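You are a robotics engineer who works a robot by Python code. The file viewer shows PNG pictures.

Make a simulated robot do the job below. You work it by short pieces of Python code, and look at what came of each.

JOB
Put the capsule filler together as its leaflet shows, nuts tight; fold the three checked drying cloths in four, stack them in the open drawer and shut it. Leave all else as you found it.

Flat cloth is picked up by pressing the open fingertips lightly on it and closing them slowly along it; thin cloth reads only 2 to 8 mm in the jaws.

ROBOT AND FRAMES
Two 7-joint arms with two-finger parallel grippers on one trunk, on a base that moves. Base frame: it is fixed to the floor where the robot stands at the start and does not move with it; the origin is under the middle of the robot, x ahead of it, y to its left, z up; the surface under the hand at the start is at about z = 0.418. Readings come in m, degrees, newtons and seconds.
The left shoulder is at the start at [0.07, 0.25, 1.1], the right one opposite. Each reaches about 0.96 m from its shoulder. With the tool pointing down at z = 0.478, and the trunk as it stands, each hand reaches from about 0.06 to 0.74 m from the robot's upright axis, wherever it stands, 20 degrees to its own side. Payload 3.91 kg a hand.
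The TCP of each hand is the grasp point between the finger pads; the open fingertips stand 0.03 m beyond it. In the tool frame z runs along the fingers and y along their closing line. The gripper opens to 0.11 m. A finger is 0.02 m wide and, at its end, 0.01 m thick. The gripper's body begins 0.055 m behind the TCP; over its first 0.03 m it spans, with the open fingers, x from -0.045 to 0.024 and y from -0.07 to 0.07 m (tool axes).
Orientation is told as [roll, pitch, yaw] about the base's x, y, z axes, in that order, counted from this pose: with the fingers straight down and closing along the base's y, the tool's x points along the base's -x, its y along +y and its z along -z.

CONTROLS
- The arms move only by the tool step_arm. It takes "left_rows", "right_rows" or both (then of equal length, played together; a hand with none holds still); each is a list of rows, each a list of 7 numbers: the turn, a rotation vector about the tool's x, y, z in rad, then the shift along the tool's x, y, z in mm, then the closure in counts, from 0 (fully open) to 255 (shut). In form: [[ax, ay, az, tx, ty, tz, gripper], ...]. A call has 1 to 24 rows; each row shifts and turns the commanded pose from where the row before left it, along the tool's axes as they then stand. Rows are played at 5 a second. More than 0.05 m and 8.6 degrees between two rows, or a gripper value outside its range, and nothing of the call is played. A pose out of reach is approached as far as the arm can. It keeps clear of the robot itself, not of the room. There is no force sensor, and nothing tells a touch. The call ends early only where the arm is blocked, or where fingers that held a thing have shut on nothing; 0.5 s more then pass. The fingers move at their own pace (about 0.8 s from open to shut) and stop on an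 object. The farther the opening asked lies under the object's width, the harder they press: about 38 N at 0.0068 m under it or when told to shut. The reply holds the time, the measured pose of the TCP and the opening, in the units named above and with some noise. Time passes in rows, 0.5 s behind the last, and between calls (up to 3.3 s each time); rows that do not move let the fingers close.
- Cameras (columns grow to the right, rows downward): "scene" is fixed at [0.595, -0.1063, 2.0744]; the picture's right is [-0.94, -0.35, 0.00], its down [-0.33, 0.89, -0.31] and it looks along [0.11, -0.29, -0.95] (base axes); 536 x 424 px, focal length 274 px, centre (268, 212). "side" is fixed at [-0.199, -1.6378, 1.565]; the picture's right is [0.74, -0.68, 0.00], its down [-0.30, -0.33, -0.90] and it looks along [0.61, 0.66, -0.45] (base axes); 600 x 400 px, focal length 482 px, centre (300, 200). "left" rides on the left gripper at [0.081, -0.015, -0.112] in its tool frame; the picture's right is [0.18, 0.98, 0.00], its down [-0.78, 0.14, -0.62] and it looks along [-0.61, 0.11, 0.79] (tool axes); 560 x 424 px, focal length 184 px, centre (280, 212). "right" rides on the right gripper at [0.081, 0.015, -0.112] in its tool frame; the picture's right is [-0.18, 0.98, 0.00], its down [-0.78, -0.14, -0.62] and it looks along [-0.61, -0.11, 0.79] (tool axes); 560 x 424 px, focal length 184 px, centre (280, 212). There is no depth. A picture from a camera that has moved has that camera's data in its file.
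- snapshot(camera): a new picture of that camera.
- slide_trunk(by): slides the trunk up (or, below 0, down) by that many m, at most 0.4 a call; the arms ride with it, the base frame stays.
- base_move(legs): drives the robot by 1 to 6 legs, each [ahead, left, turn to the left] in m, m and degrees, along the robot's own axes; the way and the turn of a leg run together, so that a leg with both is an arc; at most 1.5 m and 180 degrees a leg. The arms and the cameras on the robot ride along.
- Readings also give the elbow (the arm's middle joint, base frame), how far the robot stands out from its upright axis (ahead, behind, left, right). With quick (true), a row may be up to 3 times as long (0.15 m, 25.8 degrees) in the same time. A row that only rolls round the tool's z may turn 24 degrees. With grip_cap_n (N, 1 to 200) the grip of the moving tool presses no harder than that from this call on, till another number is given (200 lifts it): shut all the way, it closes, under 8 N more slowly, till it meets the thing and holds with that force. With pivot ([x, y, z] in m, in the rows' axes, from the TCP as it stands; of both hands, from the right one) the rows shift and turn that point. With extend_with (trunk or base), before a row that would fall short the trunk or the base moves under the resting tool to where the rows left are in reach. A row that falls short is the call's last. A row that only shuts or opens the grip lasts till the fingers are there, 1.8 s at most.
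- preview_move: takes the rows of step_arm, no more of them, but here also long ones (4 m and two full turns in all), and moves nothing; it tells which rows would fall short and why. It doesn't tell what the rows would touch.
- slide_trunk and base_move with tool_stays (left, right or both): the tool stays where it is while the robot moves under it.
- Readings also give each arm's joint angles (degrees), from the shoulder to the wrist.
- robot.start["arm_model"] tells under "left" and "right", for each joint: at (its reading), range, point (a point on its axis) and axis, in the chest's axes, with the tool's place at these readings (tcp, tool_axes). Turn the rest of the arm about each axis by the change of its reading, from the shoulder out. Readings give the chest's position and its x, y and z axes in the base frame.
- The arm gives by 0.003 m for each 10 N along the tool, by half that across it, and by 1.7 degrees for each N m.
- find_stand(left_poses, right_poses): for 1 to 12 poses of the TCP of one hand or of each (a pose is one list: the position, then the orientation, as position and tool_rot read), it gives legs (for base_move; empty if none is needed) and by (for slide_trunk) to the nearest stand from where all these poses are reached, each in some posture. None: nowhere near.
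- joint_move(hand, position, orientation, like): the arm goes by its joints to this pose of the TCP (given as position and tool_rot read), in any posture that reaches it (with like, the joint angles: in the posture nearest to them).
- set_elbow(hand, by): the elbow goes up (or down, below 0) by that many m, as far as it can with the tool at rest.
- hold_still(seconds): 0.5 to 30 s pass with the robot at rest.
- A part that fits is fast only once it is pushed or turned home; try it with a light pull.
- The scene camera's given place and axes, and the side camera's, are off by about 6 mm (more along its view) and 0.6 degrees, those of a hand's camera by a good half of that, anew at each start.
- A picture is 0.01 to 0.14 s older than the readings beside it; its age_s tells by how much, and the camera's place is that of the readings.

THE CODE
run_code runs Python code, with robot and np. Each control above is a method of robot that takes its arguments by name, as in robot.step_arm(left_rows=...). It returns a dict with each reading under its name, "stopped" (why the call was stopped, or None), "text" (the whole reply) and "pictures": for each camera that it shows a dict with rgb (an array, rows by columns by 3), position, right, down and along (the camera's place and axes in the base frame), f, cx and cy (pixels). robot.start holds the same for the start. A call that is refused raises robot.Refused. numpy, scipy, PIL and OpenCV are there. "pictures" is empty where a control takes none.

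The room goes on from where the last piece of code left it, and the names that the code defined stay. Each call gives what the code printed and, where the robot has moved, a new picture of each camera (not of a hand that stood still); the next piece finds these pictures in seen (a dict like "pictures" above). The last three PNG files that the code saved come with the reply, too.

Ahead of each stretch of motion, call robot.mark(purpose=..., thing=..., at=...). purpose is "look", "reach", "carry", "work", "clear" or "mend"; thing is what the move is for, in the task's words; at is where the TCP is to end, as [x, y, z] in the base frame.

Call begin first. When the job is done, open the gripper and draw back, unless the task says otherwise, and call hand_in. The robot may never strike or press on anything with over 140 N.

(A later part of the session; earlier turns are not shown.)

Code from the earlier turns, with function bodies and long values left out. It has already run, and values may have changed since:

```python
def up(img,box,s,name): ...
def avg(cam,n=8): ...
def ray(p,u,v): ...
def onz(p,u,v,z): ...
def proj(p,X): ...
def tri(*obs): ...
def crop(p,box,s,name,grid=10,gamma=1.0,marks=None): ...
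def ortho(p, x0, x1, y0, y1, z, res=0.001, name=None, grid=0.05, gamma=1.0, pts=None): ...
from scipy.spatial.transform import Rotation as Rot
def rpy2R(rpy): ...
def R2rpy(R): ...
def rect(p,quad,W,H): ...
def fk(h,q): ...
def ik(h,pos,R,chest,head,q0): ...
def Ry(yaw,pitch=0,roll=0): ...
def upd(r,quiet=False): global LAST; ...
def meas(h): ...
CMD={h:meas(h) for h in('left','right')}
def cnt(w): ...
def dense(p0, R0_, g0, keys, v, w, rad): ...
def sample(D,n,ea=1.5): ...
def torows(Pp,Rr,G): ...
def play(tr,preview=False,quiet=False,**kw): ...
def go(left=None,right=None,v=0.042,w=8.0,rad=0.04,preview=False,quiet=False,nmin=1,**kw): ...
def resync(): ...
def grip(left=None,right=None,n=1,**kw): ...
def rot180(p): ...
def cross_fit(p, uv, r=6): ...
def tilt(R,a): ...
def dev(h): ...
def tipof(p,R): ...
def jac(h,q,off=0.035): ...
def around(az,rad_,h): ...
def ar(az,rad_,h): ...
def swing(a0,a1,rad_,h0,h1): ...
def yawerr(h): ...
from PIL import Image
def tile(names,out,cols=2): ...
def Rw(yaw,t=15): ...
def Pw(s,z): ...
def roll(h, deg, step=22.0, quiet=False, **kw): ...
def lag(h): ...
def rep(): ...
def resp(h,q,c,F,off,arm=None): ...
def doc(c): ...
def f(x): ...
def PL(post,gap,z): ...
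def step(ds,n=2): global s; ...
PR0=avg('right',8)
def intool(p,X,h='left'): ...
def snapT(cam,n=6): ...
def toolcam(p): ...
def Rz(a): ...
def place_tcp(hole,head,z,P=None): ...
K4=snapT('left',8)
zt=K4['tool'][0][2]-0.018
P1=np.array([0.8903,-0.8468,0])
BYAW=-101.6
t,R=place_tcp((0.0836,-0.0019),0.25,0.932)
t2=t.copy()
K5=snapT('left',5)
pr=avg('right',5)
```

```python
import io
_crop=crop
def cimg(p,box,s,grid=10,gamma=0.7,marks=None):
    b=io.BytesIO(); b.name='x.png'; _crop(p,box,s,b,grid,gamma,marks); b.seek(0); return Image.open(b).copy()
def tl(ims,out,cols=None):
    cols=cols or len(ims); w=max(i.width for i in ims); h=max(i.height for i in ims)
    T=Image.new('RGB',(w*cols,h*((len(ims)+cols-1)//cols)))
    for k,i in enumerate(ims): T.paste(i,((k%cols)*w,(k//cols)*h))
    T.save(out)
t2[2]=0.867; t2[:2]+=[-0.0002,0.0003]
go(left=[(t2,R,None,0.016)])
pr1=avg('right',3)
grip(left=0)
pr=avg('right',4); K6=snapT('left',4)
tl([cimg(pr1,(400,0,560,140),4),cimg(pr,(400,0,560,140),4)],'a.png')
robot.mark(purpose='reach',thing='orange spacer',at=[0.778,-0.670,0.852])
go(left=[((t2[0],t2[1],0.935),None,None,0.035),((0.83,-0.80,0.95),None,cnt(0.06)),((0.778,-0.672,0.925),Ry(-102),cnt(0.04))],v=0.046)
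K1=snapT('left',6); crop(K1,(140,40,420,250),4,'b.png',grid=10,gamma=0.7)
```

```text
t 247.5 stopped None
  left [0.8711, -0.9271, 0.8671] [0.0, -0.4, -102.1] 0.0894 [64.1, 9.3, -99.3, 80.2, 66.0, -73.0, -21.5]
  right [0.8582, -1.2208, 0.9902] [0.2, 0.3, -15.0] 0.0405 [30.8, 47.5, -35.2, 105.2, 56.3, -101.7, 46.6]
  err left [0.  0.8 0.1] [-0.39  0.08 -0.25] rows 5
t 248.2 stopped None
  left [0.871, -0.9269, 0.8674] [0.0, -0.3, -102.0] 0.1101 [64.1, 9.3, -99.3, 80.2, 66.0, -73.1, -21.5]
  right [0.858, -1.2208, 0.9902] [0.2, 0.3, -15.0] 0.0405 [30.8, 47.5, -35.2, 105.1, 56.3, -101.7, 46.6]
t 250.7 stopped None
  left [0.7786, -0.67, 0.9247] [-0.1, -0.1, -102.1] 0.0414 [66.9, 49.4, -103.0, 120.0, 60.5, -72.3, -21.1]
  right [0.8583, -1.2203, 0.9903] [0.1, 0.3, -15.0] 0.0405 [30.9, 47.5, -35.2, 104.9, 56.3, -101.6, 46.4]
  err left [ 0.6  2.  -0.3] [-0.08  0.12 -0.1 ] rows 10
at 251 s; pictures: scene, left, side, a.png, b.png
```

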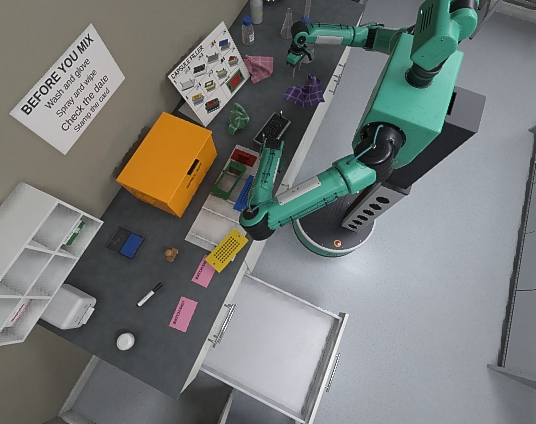

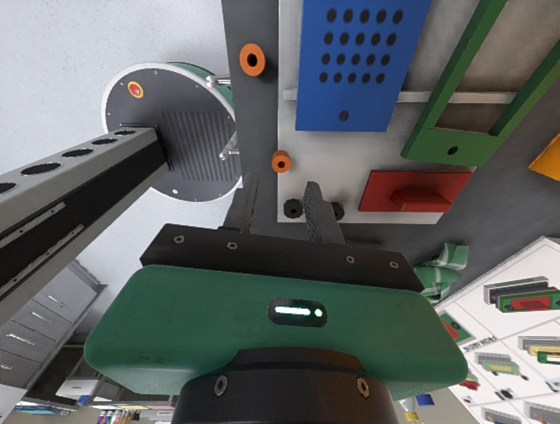

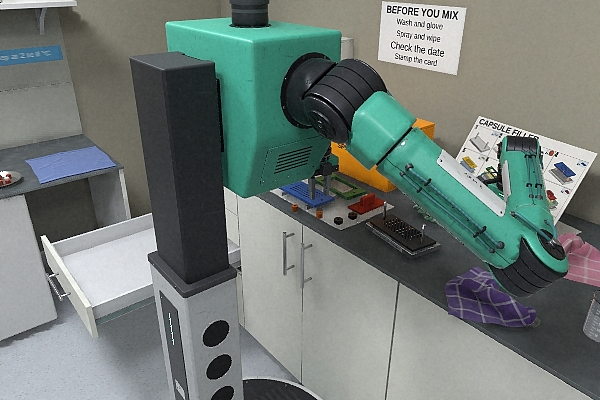

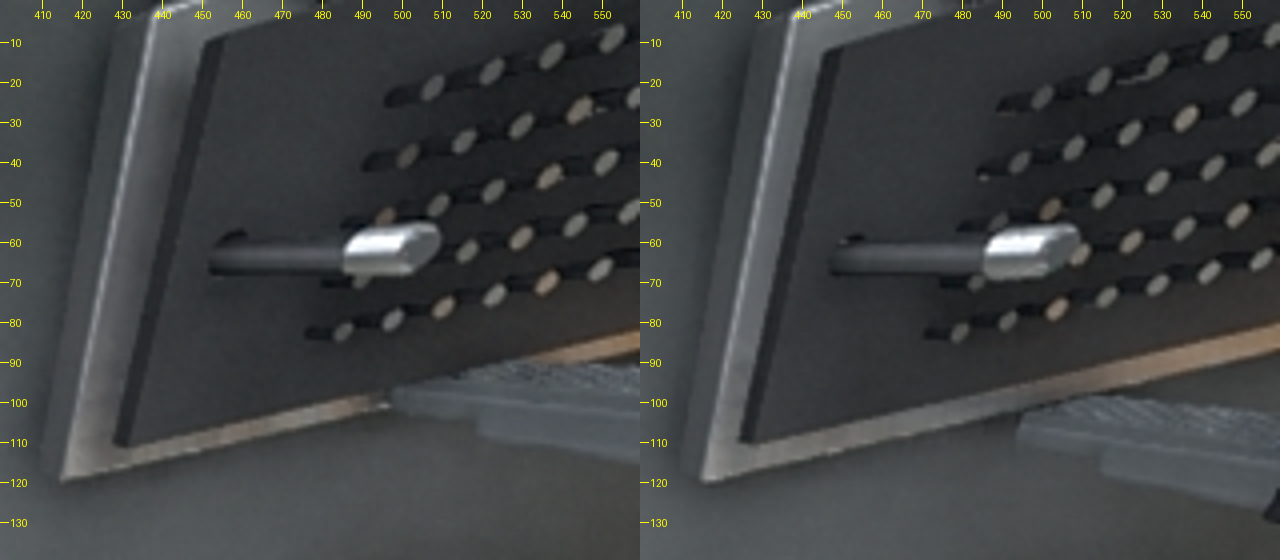

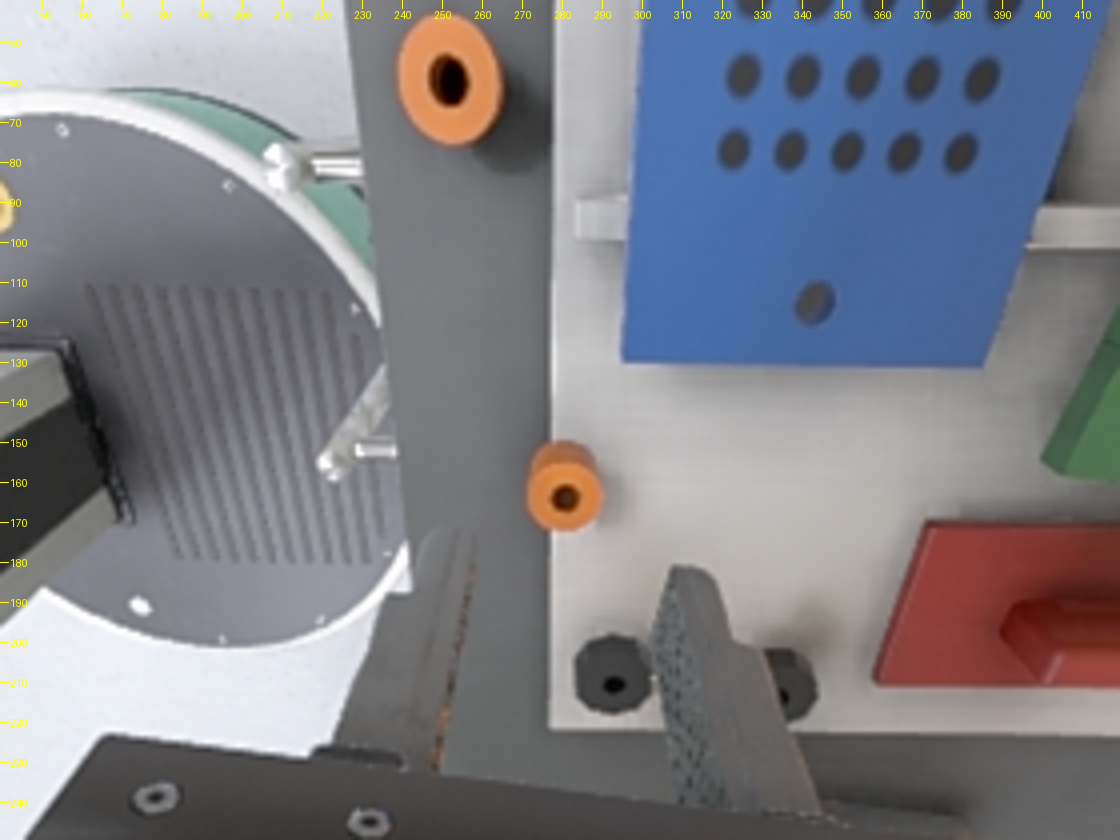

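```python
for z in (0.832,0.835,0.838,0.841):
    c=onz(K1,280.8,163.6,z); print(z,'sp2',c,'dia',np.linalg.norm(onz(K1,271.2,162.5,z)-onz(K1,290.3,164.5,z)).round(4),'near rim',onz(K1,281.7,154.7,z),'| sp1',onz(K1,251.9,59.3,z),np.linalg.norm(onz(K1,238.8,57.5,z)-onz(K1,265.2,61.5,z)).round(4),np.linalg.norm(onz(K1,246.8,58.5,z)-onz(K1,257,60.2,z)).round(4))
print('bottom near rim',onz(K1,281.7,149.3,0.817))
print('nut',[onz(K1,293,210.5,z) for z in (0.827,0.831)])
tl([cimg(K1,(262,142,302,182),14,5),cimg(K1,(232,40,272,80),14,5),cimg(K1,(275,190,315,230),14,5,0.5)],'a.png')
```

```text
0.832 sp2 [ 0.7793 -0.676   0.832 ] dia 0.0226 near rim [ 0.7807 -0.6653  0.832 ] | sp1 [ 0.7572 -0.5807  0.832 ] 0.0227 0.0088
0.835 sp2 [ 0.7794 -0.6747  0.835 ] dia 0.0223 near rim [ 0.7807 -0.6642  0.835 ] | sp1 [ 0.7575 -0.5808  0.835 ] 0.0223 0.0086
0.838 sp2 [ 0.7794 -0.6734  0.838 ] dia 0.022 near rim [ 0.7807 -0.663   0.838 ] | sp1 [ 0.7579 -0.5809  0.838 ] 0.022 0.0085
0.841 sp2 [ 0.7794 -0.6721  0.841 ] dia 0.0216 near rim [ 0.7807 -0.6619  0.841 ] | sp1 [ 0.7583 -0.581   0.841 ] 0.0217 0.0084
bottom near rim [ 0.7807 -0.6644  0.817 ]
nut [array([ 0.7948, -0.7501,  0.827 ]), array([ 0.7946, -0.7471,  0.831 ])]
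at 251 s; pictures: a.png
```

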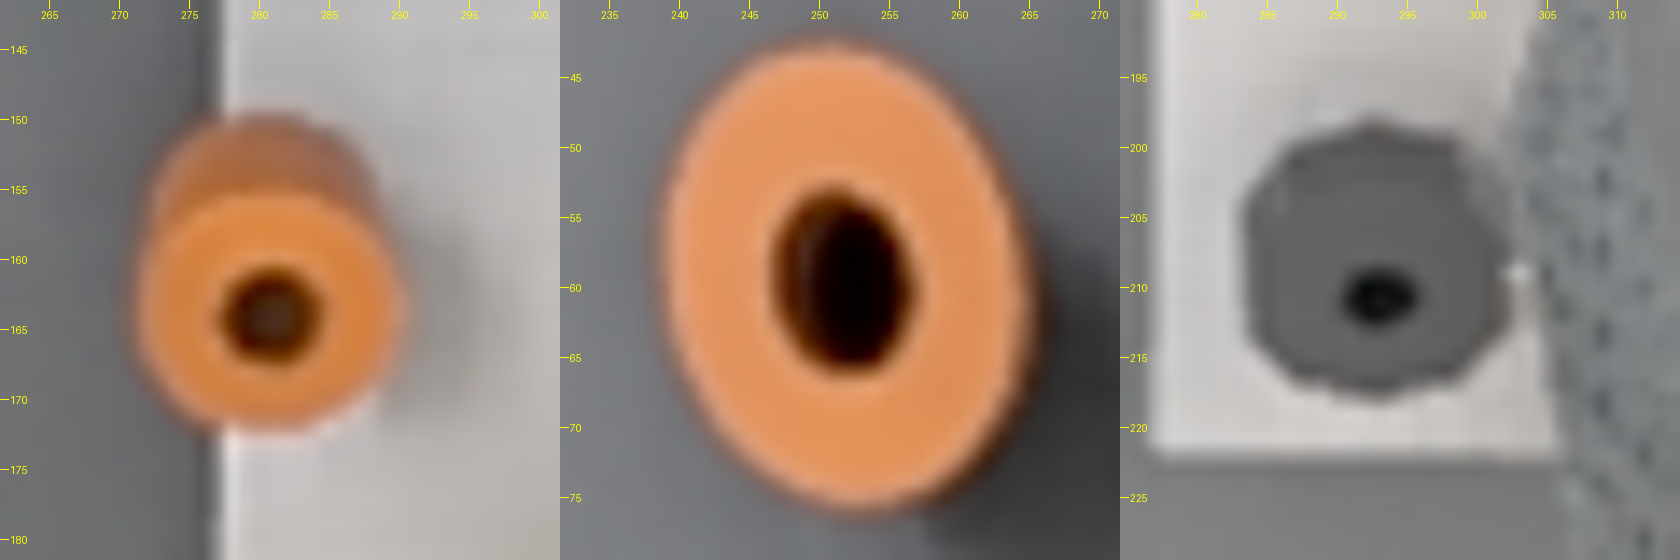

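```python
JC=np.array([-0.001,-0.0017,0])
def over(X,psi,z,off=JC):
    t=np.array([X[0],X[1],0.])-Rz(psi+180)@np.array([off[0],off[1],0]); t[2]=z; return t
t=over((0.7794,-0.6747),-102,0.855); print(t)
go(left=[(t+[0,0,0.03],Ry(-102),None),(t,None,None,0.02)],quiet=True)
K2=snapT('left',4)
grip(left=cnt(0.010),n=2)
K3=snapT('left',8); tl([cimg(K2,(250,160,320,230),10,5),cimg(K3,(250,160,320,230),10,5)],'a.png'); print(dev('left'))
```

```text
[ 0.7779 -0.6734  0.855 ]
t 252.8 stopped None
  left [0.7779, -0.6718, 0.8549] [0.0, -0.4, -102.0] 0.0198 [61.7, 46.1, -106.1, 112.3, 55.2, -65.7, -21.4]
  right [0.8582, -1.22, 0.9906] [0.1, 0.3, -15.0] 0.0405 [30.9, 47.5, -35.2, 105.0, 56.3, -101.7, 46.5]
[-0.0451  1.5684 -0.1   ]
at 253 s; pictures: scene, left, side, a.png
```

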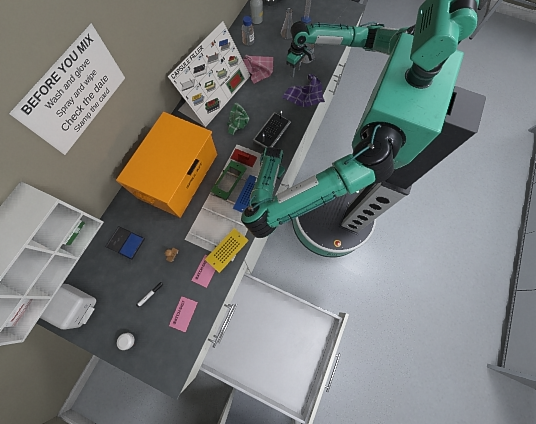

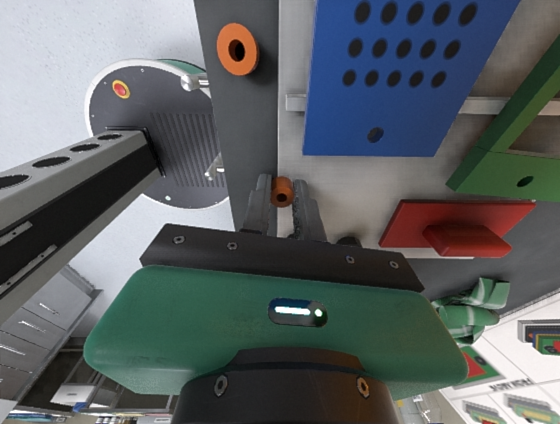

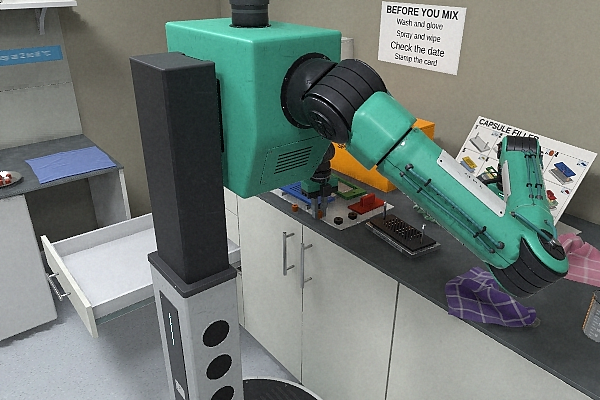

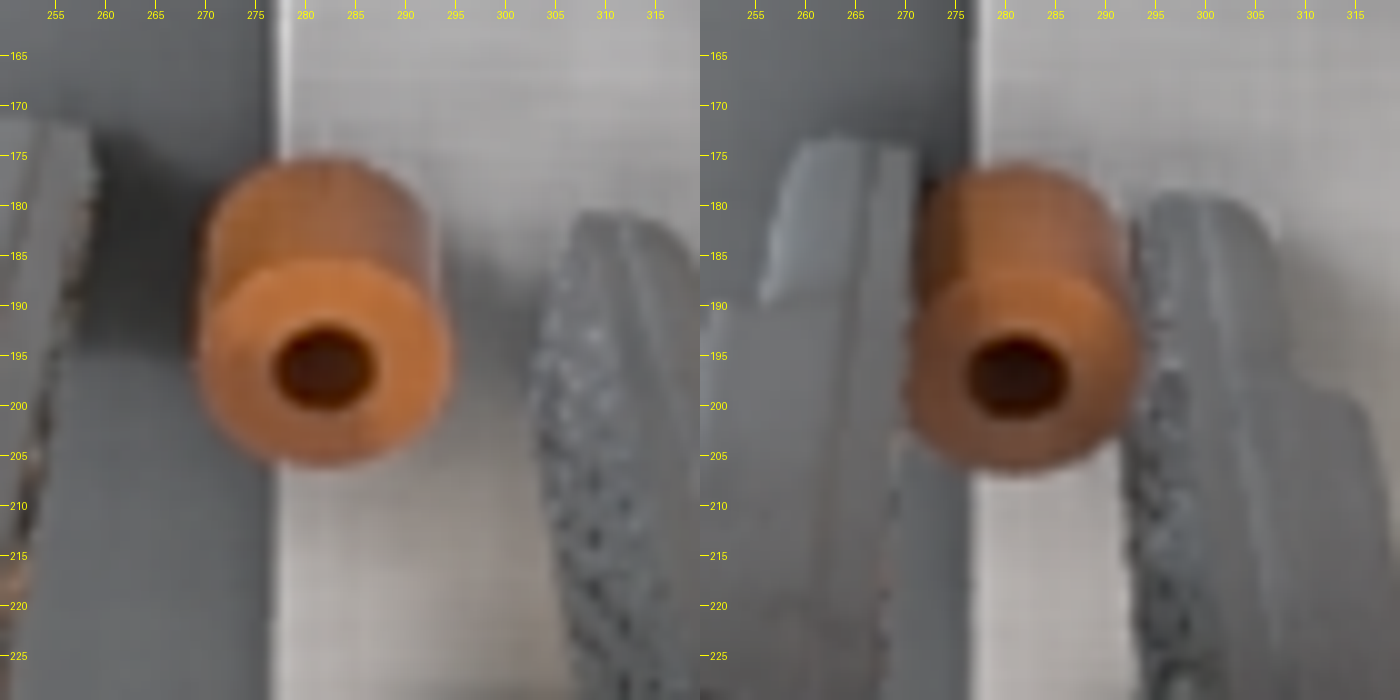

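```python
X,res=tri((K1,280.8,164),(K2,282,196.2)); print(X,res)
print('sp1',tri((K1,251.9,59.6),(K2,236.8,49)))
T3=toolcam(K3)
for z in (-0.018,-0.020,-0.022): print(z,onz(T3,281.2,197.2,z),onz(T3,281.2,186.2,z),onz(T3,281.2,207.2,z))
for z in (-0.036,-0.038,-0.040): print('bottom rim',z,onz(T3,281.5,175.6,z))
```

```text
[ 0.7796 -0.6737  0.8385] [0.0002, 0.0002]
sp1 (array([ 0.7583, -0.5809,  0.8401]), [0.0003, 0.0003])
-0.018 [-0.0034 -0.0021 -0.018 ] [ 0.0071 -0.0002 -0.018 ] [-0.0139 -0.004  -0.018 ]
-0.02 [-0.0047 -0.0024 -0.02  ] [ 0.006  -0.0004 -0.02  ] [-0.0153 -0.0043 -0.02  ]
-0.022 [-0.006  -0.0026 -0.022 ] [ 0.0048 -0.0006 -0.022 ] [-0.0168 -0.0046 -0.022 ]
bottom rim -0.036 [ 0.0075 -0.0004 -0.036 ]
bottom rim -0.038 [ 0.0065 -0.0006 -0.038 ]
bottom rim -0.04 [ 0.0055 -0.0008 -0.04  ]
at 253 s; pictures: none, as the robot has not moved
```

```python
SP=(-0.0034,-0.0021); P2=np.array([0.8560,-1.0105,0])
t=over(P2,-102,0.982,SP); print(t)
robot.mark(purpose='carry',thing='orange spacer',at=[t[0],t[1],0.878])
go(left=[((0.779,-0.678,0.92),None,None,0.03),((0.82,-0.80,0.985),None,None),(t+[0,0.02,0.005],None,None),(t,None,None,0.02)],v=0.046)
K4=snapT('left',8); tl([cimg(K4,(250,120,320,220),10,5)],'a.png')
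```

```text
[ 0.8547 -1.0067  0.982 ]
t 255.6 stopped None
  left [0.8553, -1.006, 0.9823] [-0.2, 0.0, -102.0] 0.0198 [72.6, 1.0, -95.1, 82.0, 73.3, -82.4, -15.2]
  right [0.8582, -1.2206, 0.9903] [0.2, 0.3, -15.0] 0.0405 [30.8, 47.5, -35.2, 105.1, 56.2, -101.7, 46.6]
  err left [0.6 0.7 0.3] [ 0.04  0.2  -0.  ] rows 12
at 256 s; pictures: scene, left, side, a.png
```

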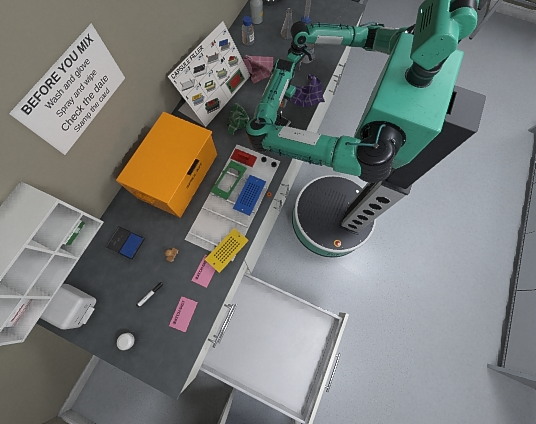

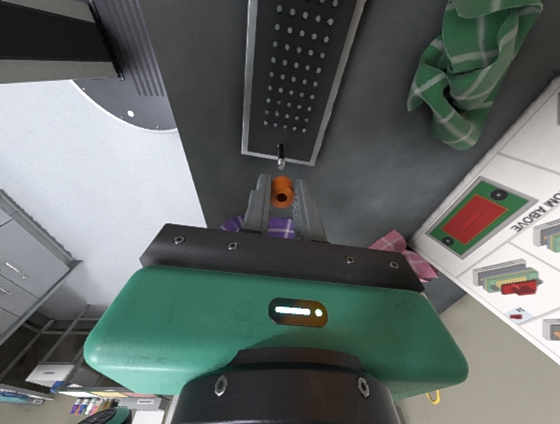

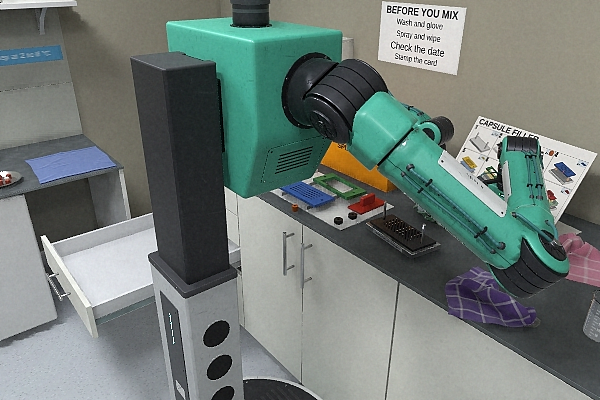

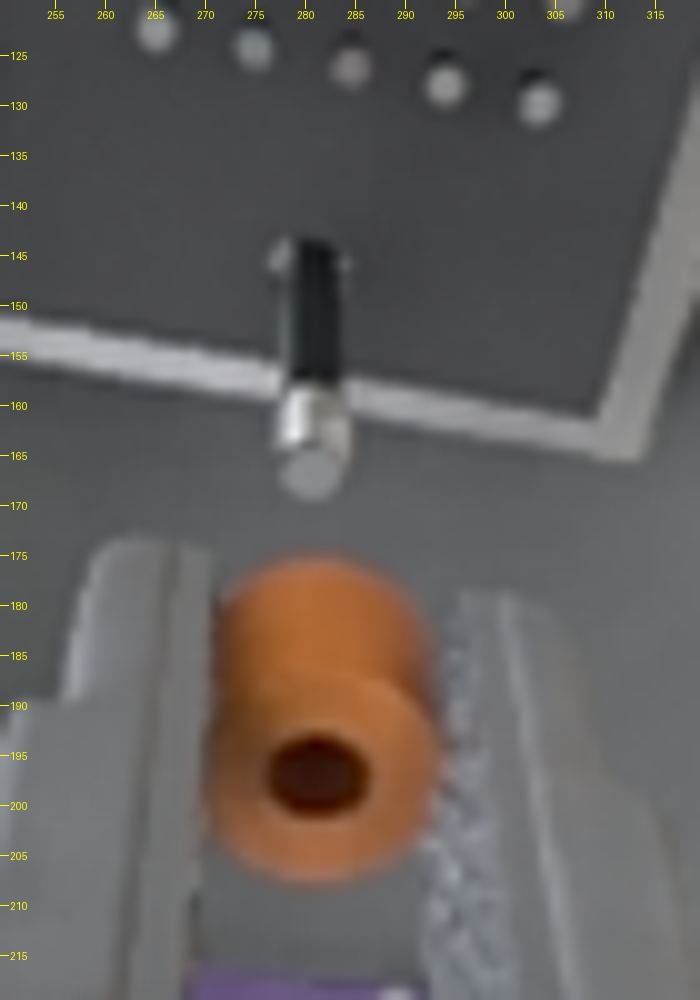

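```python
ZP=0.9048
P2m=onz(K4,280.6,166.6,ZP); print(P2m,'foot',onz(K4,280.8,146,0.843))
def settle(h,t,R,tol=0.0005,it=2,axes=(1,1,0)):
    # small follow-up steps that take out the arm's rest error
    for i in range(it):
        e=(meas(h)[0]-t)*np.array(axes)
        if np.linalg.norm(e)<tol: break
        go(**{h:[(CMD[h][0]-e,R,None)]},quiet=True)
    print('rest error',((meas(h)[0]-t)*1000).round(1),yawerr(h).round(2))
t=over(P2m,-102,0.945,SP); print(t)
go(left=[(t-[0.0003,0.0007,0],None,None,0.015)],quiet=True)
settle('left',t,None,tol=0.0007,it=1)
K5=snapT('left',5); pr=avg('right',5)
tl([cimg(K5,(250,140,320,220),8,5),cimg(pr,(470,20,560,100),8,10,marks=[(504.5,61.5)])],'a.png')
```

```text
[ 0.8556 -1.0089  0.9048] foot [ 0.8559 -1.0068  0.843 ]
[ 0.8543 -1.0051  0.945 ]
rest error [0.1 0.  0.4] [ 0.04  0.2  -0.  ]
at 257 s; pictures: scene, left, side, a.png
```

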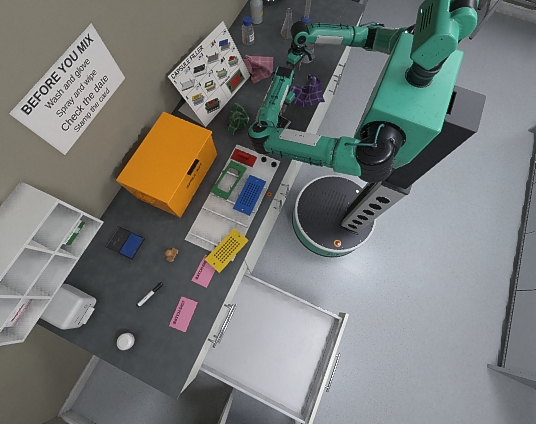

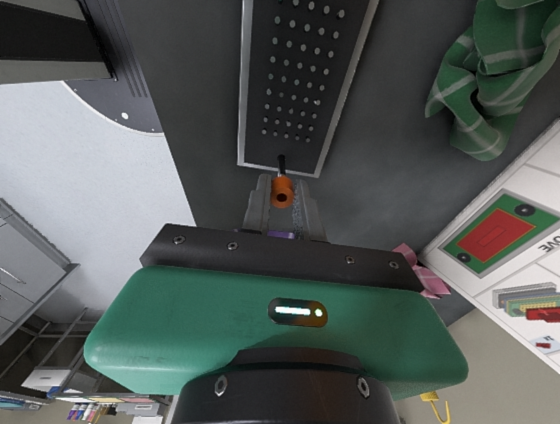

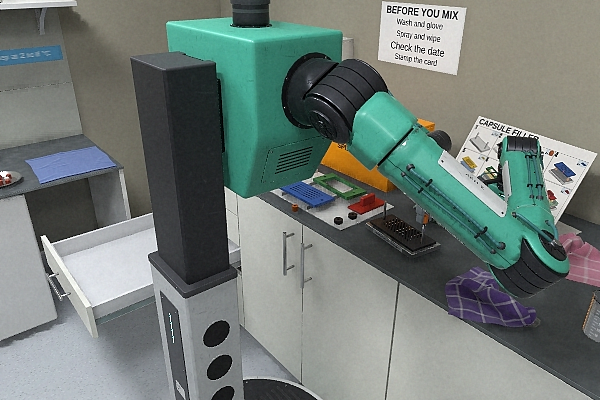

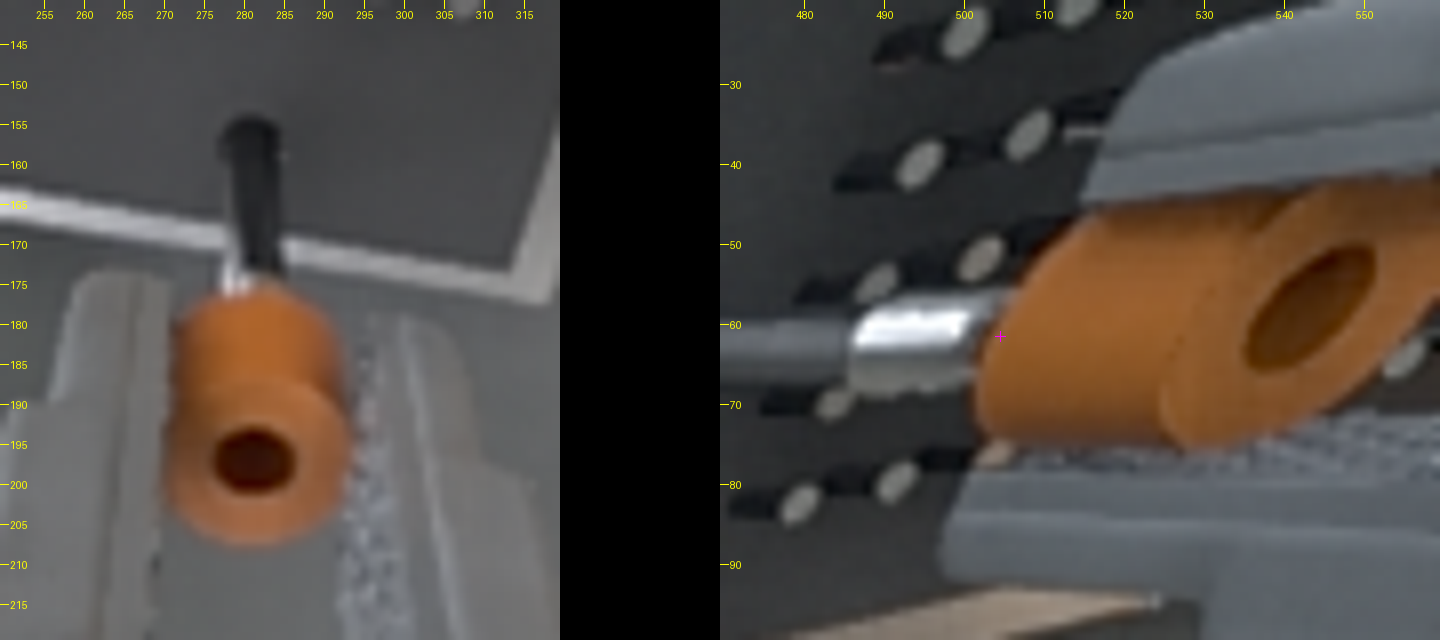

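```python
zt=K5['tool'][0][2]-0.018
for dz in (-0.002,0,0.002): print(dz,'R: bore-post',((onz(pr,543.3,57.8,zt+dz)-onz(pr,504.5,61.5,ZP))*1000).round(1),'L:',((onz(K5,281.2,197.1,zt+dz)-P2m)*1000).round(1))
print('foot now',onz(K5,281,157.3,0.843))
```

```text
-0.002 R: bore-post [ 1.9  7.5 20.6] L: [-0.  -1.2 20.6]
0 R: bore-post [ 1.   5.5 22.6] L: [-0.   0.1 22.6]
0.002 R: bore-post [ 0.2  3.5 24.6] L: [ 0.   1.4 24.6]
foot now [ 0.8555 -1.0071  0.843 ]
at 257 s; pictures: none, as the robot has not moved
```

```python
ZP=0.9035; SP=(-0.0021,-0.0019); P2m=onz(K4,280.6,166.6,ZP)
t=over(P2m,-102,0.941,SP)-[0.0005,0.0007,0]; print(t)
t2=t.copy(); t2[2]=0.925
go(left=[(t,None,None,0.004),(t2,None,None,0.005)],rad=0.002)
K5=snapT('left',4); pr=avg('right',4)
tl([cimg(K5,(250,140,320,220),8,5),cimg(pr,(470,20,560,100),8,10,marks=[(504.5,61.5)])],'a.png')
```

```text
[ 0.8537 -1.0077  0.941 ]
t 258.1 stopped None
  left [0.854, -1.0068, 0.9256] [-0.1, -0.1, -102.0] 0.0198 [68.0, -0.1, -97.5, 77.5, 69.7, -78.4, -17.0]
  right [0.8581, -1.2208, 0.9902] [0.2, 0.3, -15.0] 0.0405 [30.8, 47.5, -35.2, 105.1, 56.2, -101.7, 46.6]
  err left [0.3 0.9 0.6] [-0.08  0.12 -0.  ] rows 6
at 258 s; pictures: scene, left, side, a.png
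```

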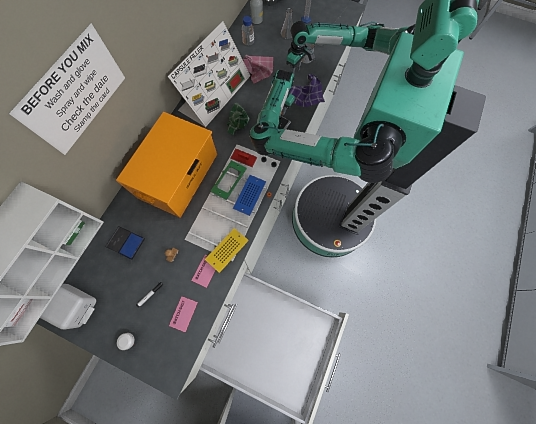

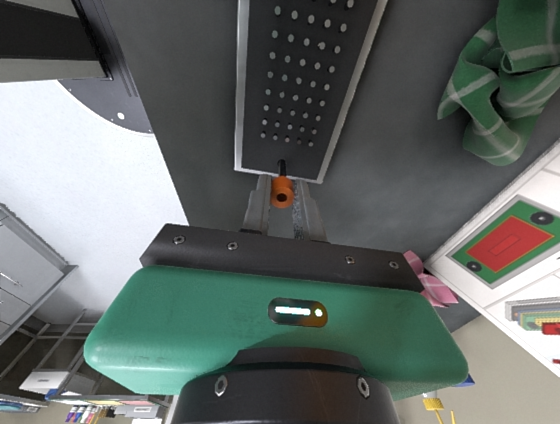

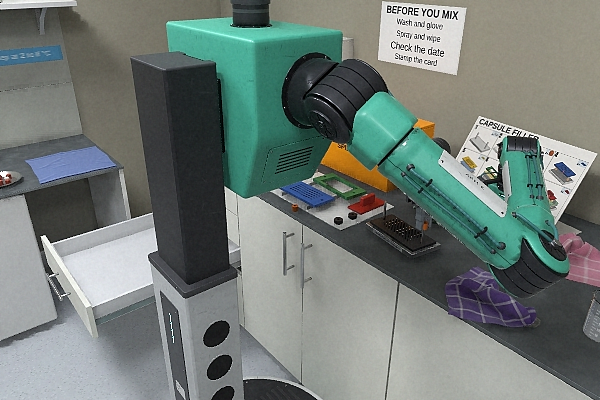

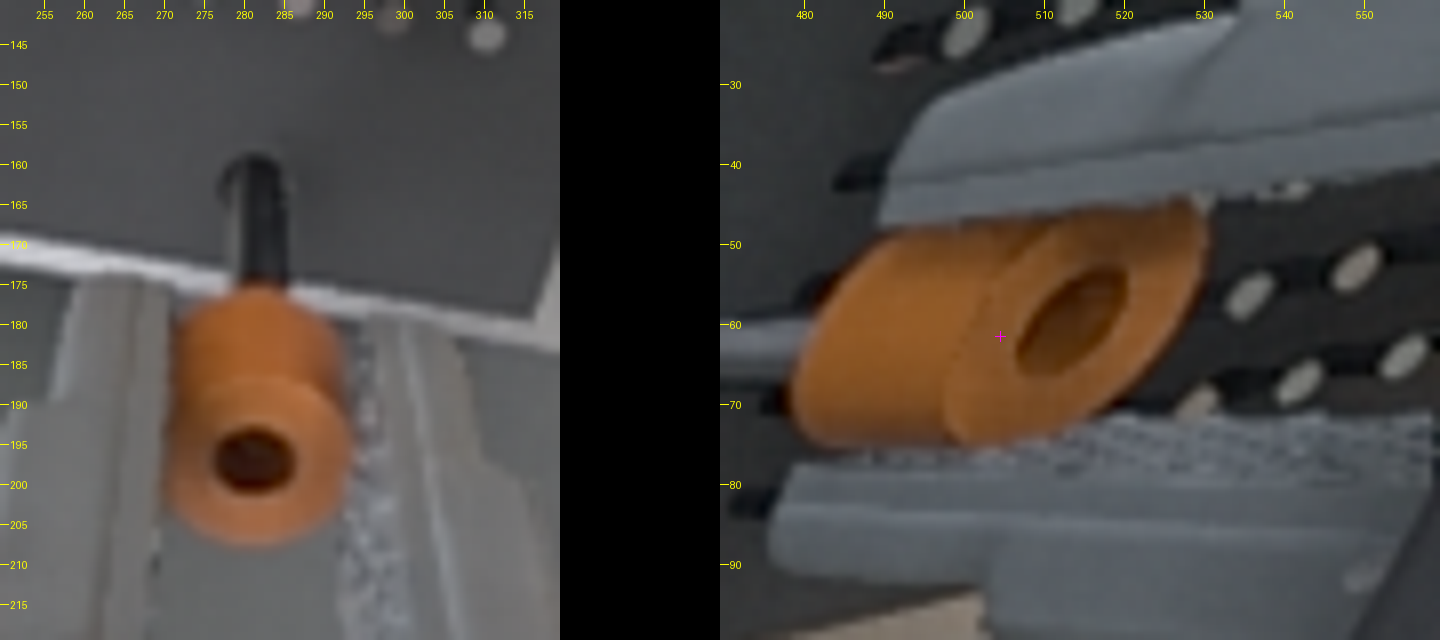

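```python
print('blue edge',onz(K1,299.5,50,0.847),onz(K1,295,129.7,0.847),onz(K1,385.3,131,0.847),'hole',onz(K1,343,115,0.847))
t2[2]=0.8775
go(left=[(t2,None,None,0.016)])
grip(left=cnt(0.034))
pr=avg('right',4)
ts=over((0.7583,-0.5809),-102,0.90,(0,-0.0017))-[0,0.0015,0]
robot.mark(purpose='reach',thing='orange spacer',at=[ts[0],ts[1],0.854])
go(left=[((t2[0],t2[1],0.95),None,None,0.035),((0.80,-0.78,0.96),None,None),(ts+[0.003,-0.02,0.03],None,None),(ts,None,None,0.025)],v=0.046)
K1=snapT('left',6); pr2=avg('right',4)
tl([cimg(K1,(230,130,350,220),6,10),cimg(pr2,(420,20,540,110),6,10)],'a.png')
```

```text
blue edge [ 0.7968 -0.5768  0.847 ] [ 0.7944 -0.6351  0.847 ] [ 0.8826 -0.639   0.847 ] hole [ 0.8388 -0.6236  0.847 ]
t 259.6 stopped None
  left [0.8542, -1.0063, 0.8778] [-0.2, 0.0, -102.0] 0.0198 [64.8, -1.4, -100.0, 72.4, 67.9, -74.4, -18.9]
  right [0.8583, -1.221, 0.99] [0.2, 0.3, -15.0] 0.0405 [30.9, 47.5, -35.2, 105.1, 56.3, -101.7, 46.6]
  err left [0.5 1.4 0.3] [ 0.04  0.2  -0.  ] rows 5
t 260.1 stopped None
  left [0.8538, -1.0067, 0.8778] [-0.3, 0.1, -102.0] 0.0336 [64.8, -1.6, -100.0, 72.3, 68.0, -74.4, -19.0]
  right [0.8581, -1.2207, 0.9903] [0.2, 0.3, -15.0] 0.0405 [30.9, 47.5, -35.2, 105.1, 56.3, -101.7, 46.6]
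t 263.9 stopped None
  left [0.7576, -0.5807, 0.8991] [0.0, -0.1, -102.0] 0.0336 [65.6, 61.8, -107.4, 121.2, 57.1, -64.5, -29.1]
  right [0.858, -1.2196, 0.9906] [0.1, 0.3, -15.0] 0.0405 [30.9, 47.5, -35.2, 104.9, 56.3, -101.7, 46.4]
  err left [ 1.   1.3 -0.9] [-0.1   0.02 -0.  ] rows 14
at 264 s; pictures: scene, left, side, a.png
```

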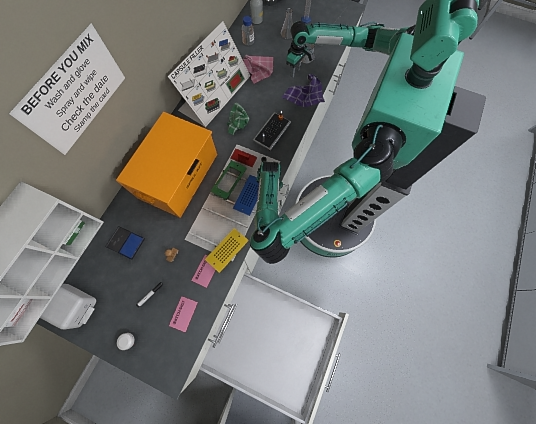

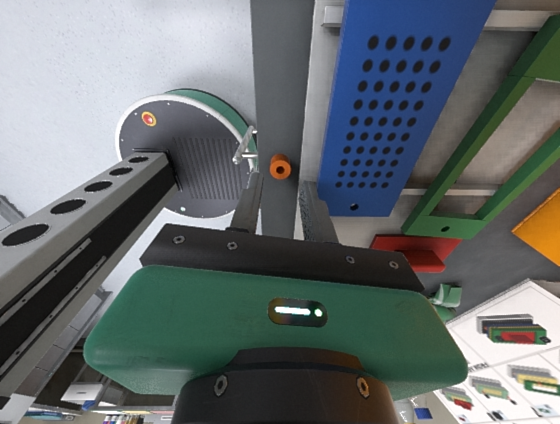

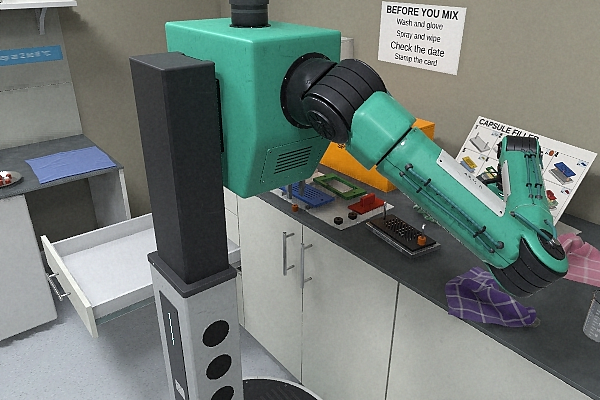

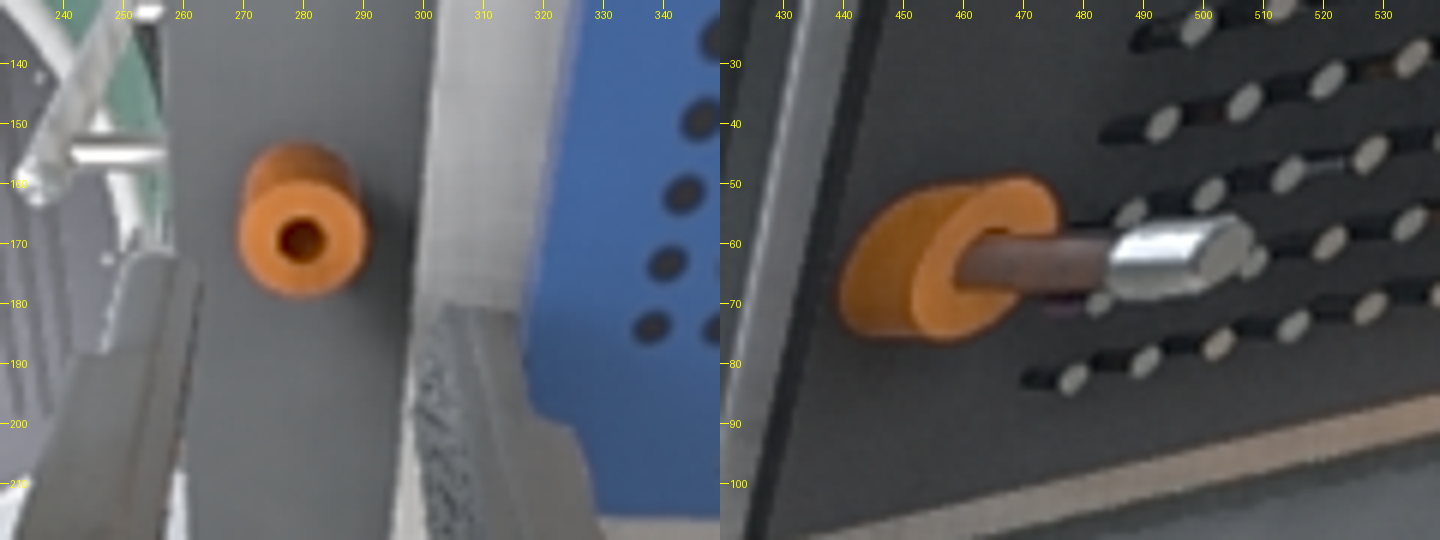

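```python
for z in (0.835,0.838,0.841): print(onz(K1,279.8,169.4,z))
ts[2]=0.855; ts[0]-=0.0005
go(left=[(ts,None,None,0.02)],quiet=True)
K2=snapT('left',4)
grip(left=cnt(0.010),n=2)
K3=snapT('left',8); tl([cimg(K2,(250,160,320,230),10,5),cimg(K3,(250,160,320,230),10,5)],'a.png'); print(dev('left'))
```

```text
[ 0.7577 -0.5806  0.835 ]
[ 0.7578 -0.5792  0.838 ]
[ 0.7578 -0.5778  0.841 ]
t 266.1 stopped None
  left [0.7564, -0.5812, 0.8543] [-0.1, -0.1, -102.0] 0.0195 [61.2, 58.9, -108.2, 116.1, 53.8, -60.7, -28.7]
  right [0.858, -1.2197, 0.9906] [0.1, 0.3, -15.0] 0.0405 [30.9, 47.5, -35.2, 104.9, 56.3, -101.7, 46.4]
[ 0.2629  0.8466 -0.7   ]
at 266 s; pictures: scene, left, side, a.png
```

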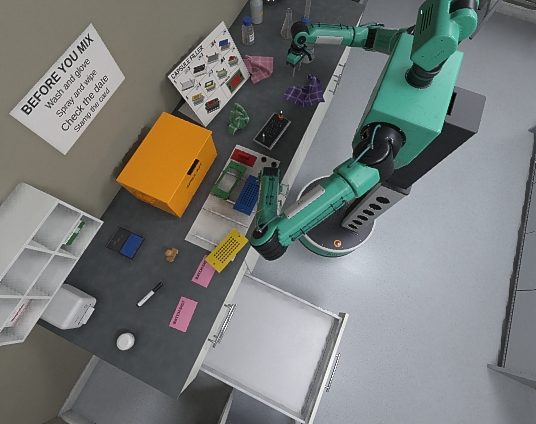

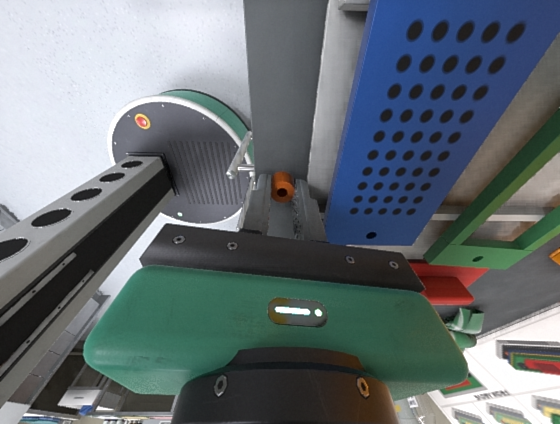

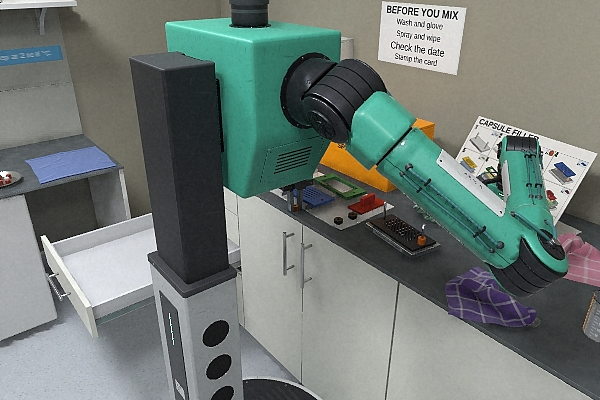

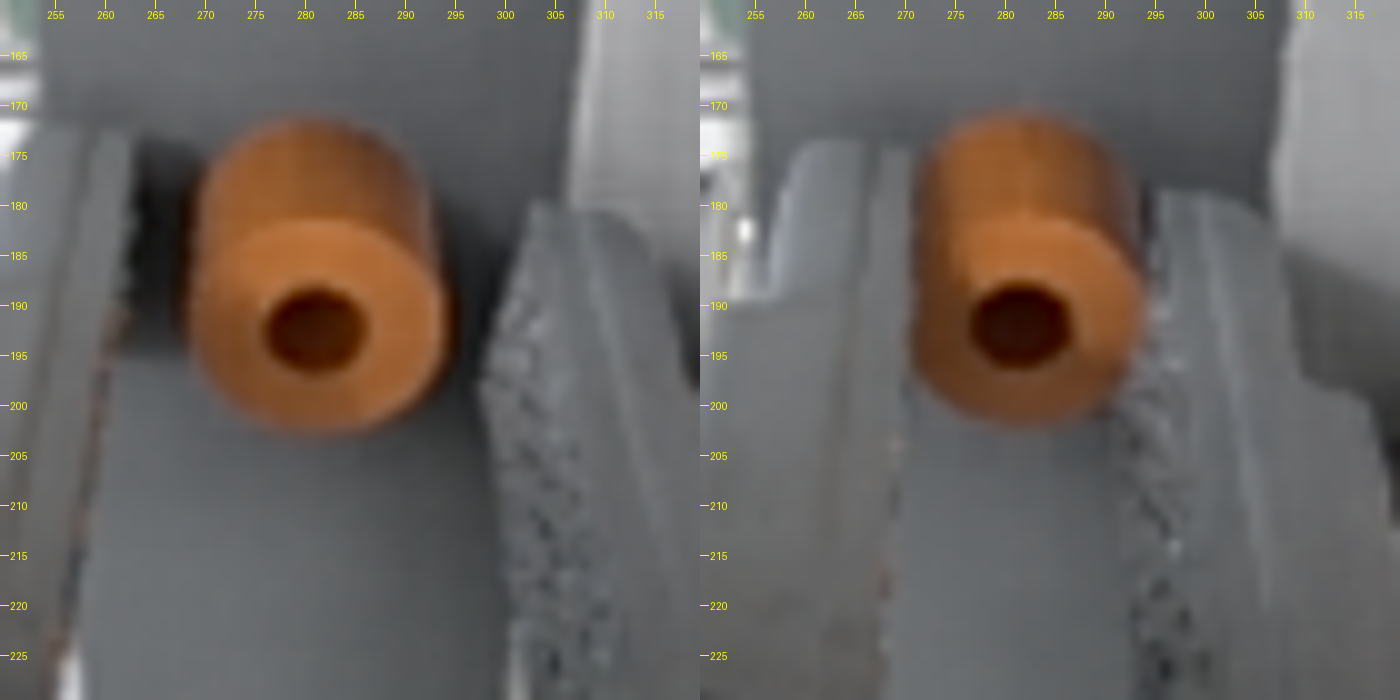

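```python
print(tri((K1,279.8,169.4),(K2,281,192.3)), onz(K2,281,192.3,0.838))
T3=toolcam(K3); SP=onz(T3,281.6,192.0,-0.0168); print(SP)
t=over(P1,-102,0.978,SP); print(t)
robot.mark(purpose='carry',thing='orange spacer',at=[t[0],t[1],0.879])
go(left=[((0.757,-0.585,0.92),None,None,0.03),((0.82,-0.72,0.975),None,None),(t+[-0.008,0.015,0.003],None,None),(t,None,None,0.02)],v=0.046)
K4=snapT('left',8); tl([cimg(K4,(250,120,320,220),10,5)],'a.png')
```

```text
(array([ 0.7577, -0.5807,  0.8348]), [0.0, 0.0]) [ 0.7578 -0.5787  0.838 ]
[ 0.0026 -0.0009 -0.0168]
[ 0.8888 -0.8491  0.978 ]
t 269.4 stopped None
  left [0.8892, -0.8471, 0.9782] [-0.1, -0.1, -102.0] 0.0186 [74.6, 22.3, -97.1, 96.1, 74.1, -78.7, -21.9]
  right [0.8584, -1.221, 0.9903] [0.2, 0.3, -15.0] 0.0405 [30.8, 47.6, -35.2, 105.1, 56.3, -101.6, 46.5]
  err left [0.4 2.  0.2] [-0.08  0.12 -0.  ] rows 11
at 269 s; pictures: scene, left, side, a.png
```

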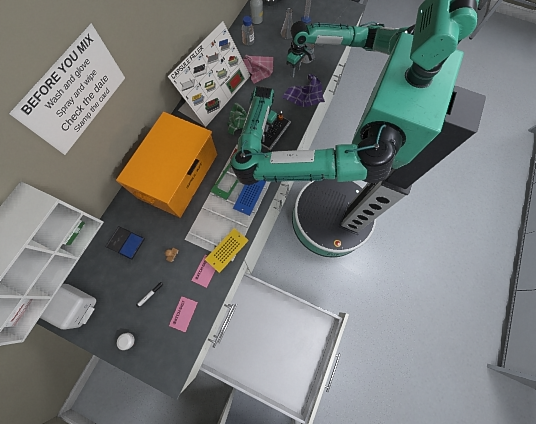

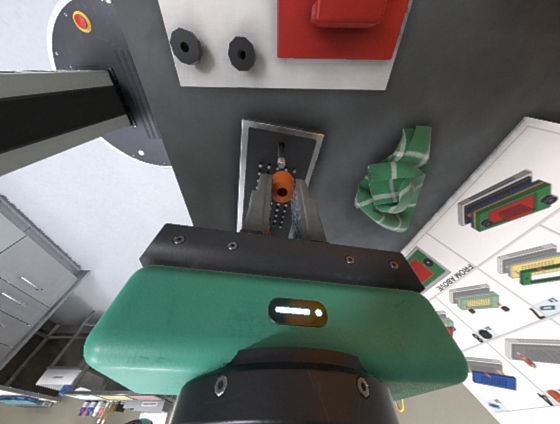

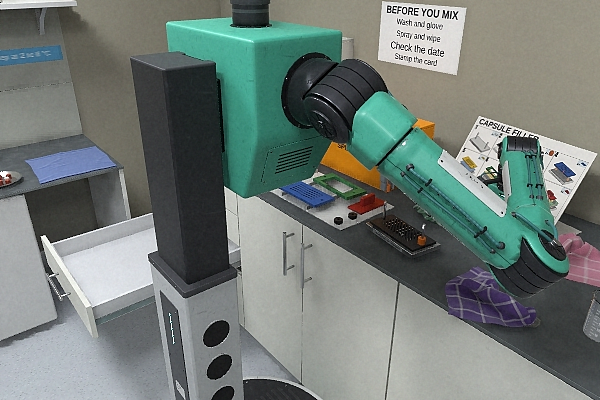

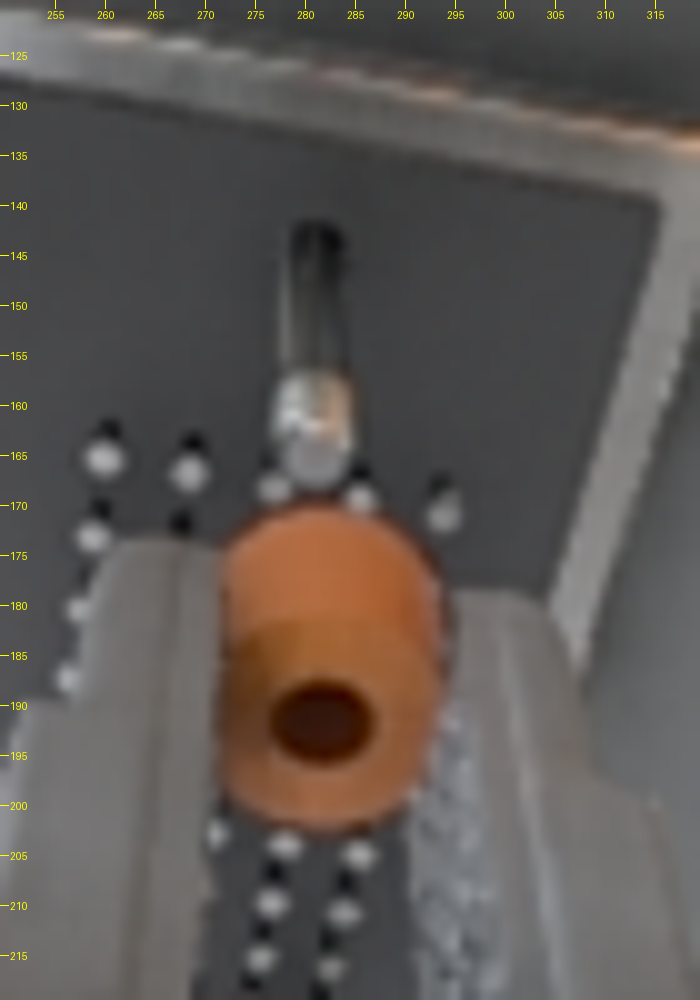

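```python
T4=toolcam(K4); a=onz(T4,281.7,191.7,-0.019); b=onz(T4,282,169.9,-0.039)-[0.011,0,0]; print(a,b)
P1m=onz(K4,281,165.3,ZP); print(P1m,'foot',onz(K4,281,144.6,0.843))
SP=((a[0]+b[0])/2,a[1])
t=over(P1m,-102,0.946,SP); print(t)
go(left=[(t-[0.0004,0.0013,0],None,None,0.015)],quiet=True)
settle('left',t,None,tol=0.0008,it=1)
t2=CMD['left'][0].copy(); t2[2]=0.928
go(left=[(t2,None,None,0.005)])
K5=snapT('left',4); tl([cimg(K5,(250,140,320,220),8,5)],'a.png')
```

```text
[ 0.0014 -0.0015 -0.019 ] [ 0.0006 -0.     -0.039 ]
[ 0.8904 -0.8473  0.9035] foot [ 0.8905 -0.8449  0.843 ]
[ 0.8887 -0.8479  0.946 ]
rest error [ 0.5 -0.7 -0.1] [-0.08  0.12 -0.  ]
t 272.7 stopped None
  left [0.8893, -0.8484, 0.9282] [-0.1, -0.1, -102.0] 0.0186 [70.5, 20.9, -98.8, 91.9, 70.6, -75.3, -23.1]
  right [0.8584, -1.2208, 0.9904] [0.2, 0.3, -15.0] 0.0405 [30.8, 47.5, -35.2, 105.1, 56.3, -101.6, 46.5]
  err left [0.  1.5 0.2] [-0.08  0.12 -0.  ] rows 6
at 273 s; pictures: scene, left, side, a.png
```

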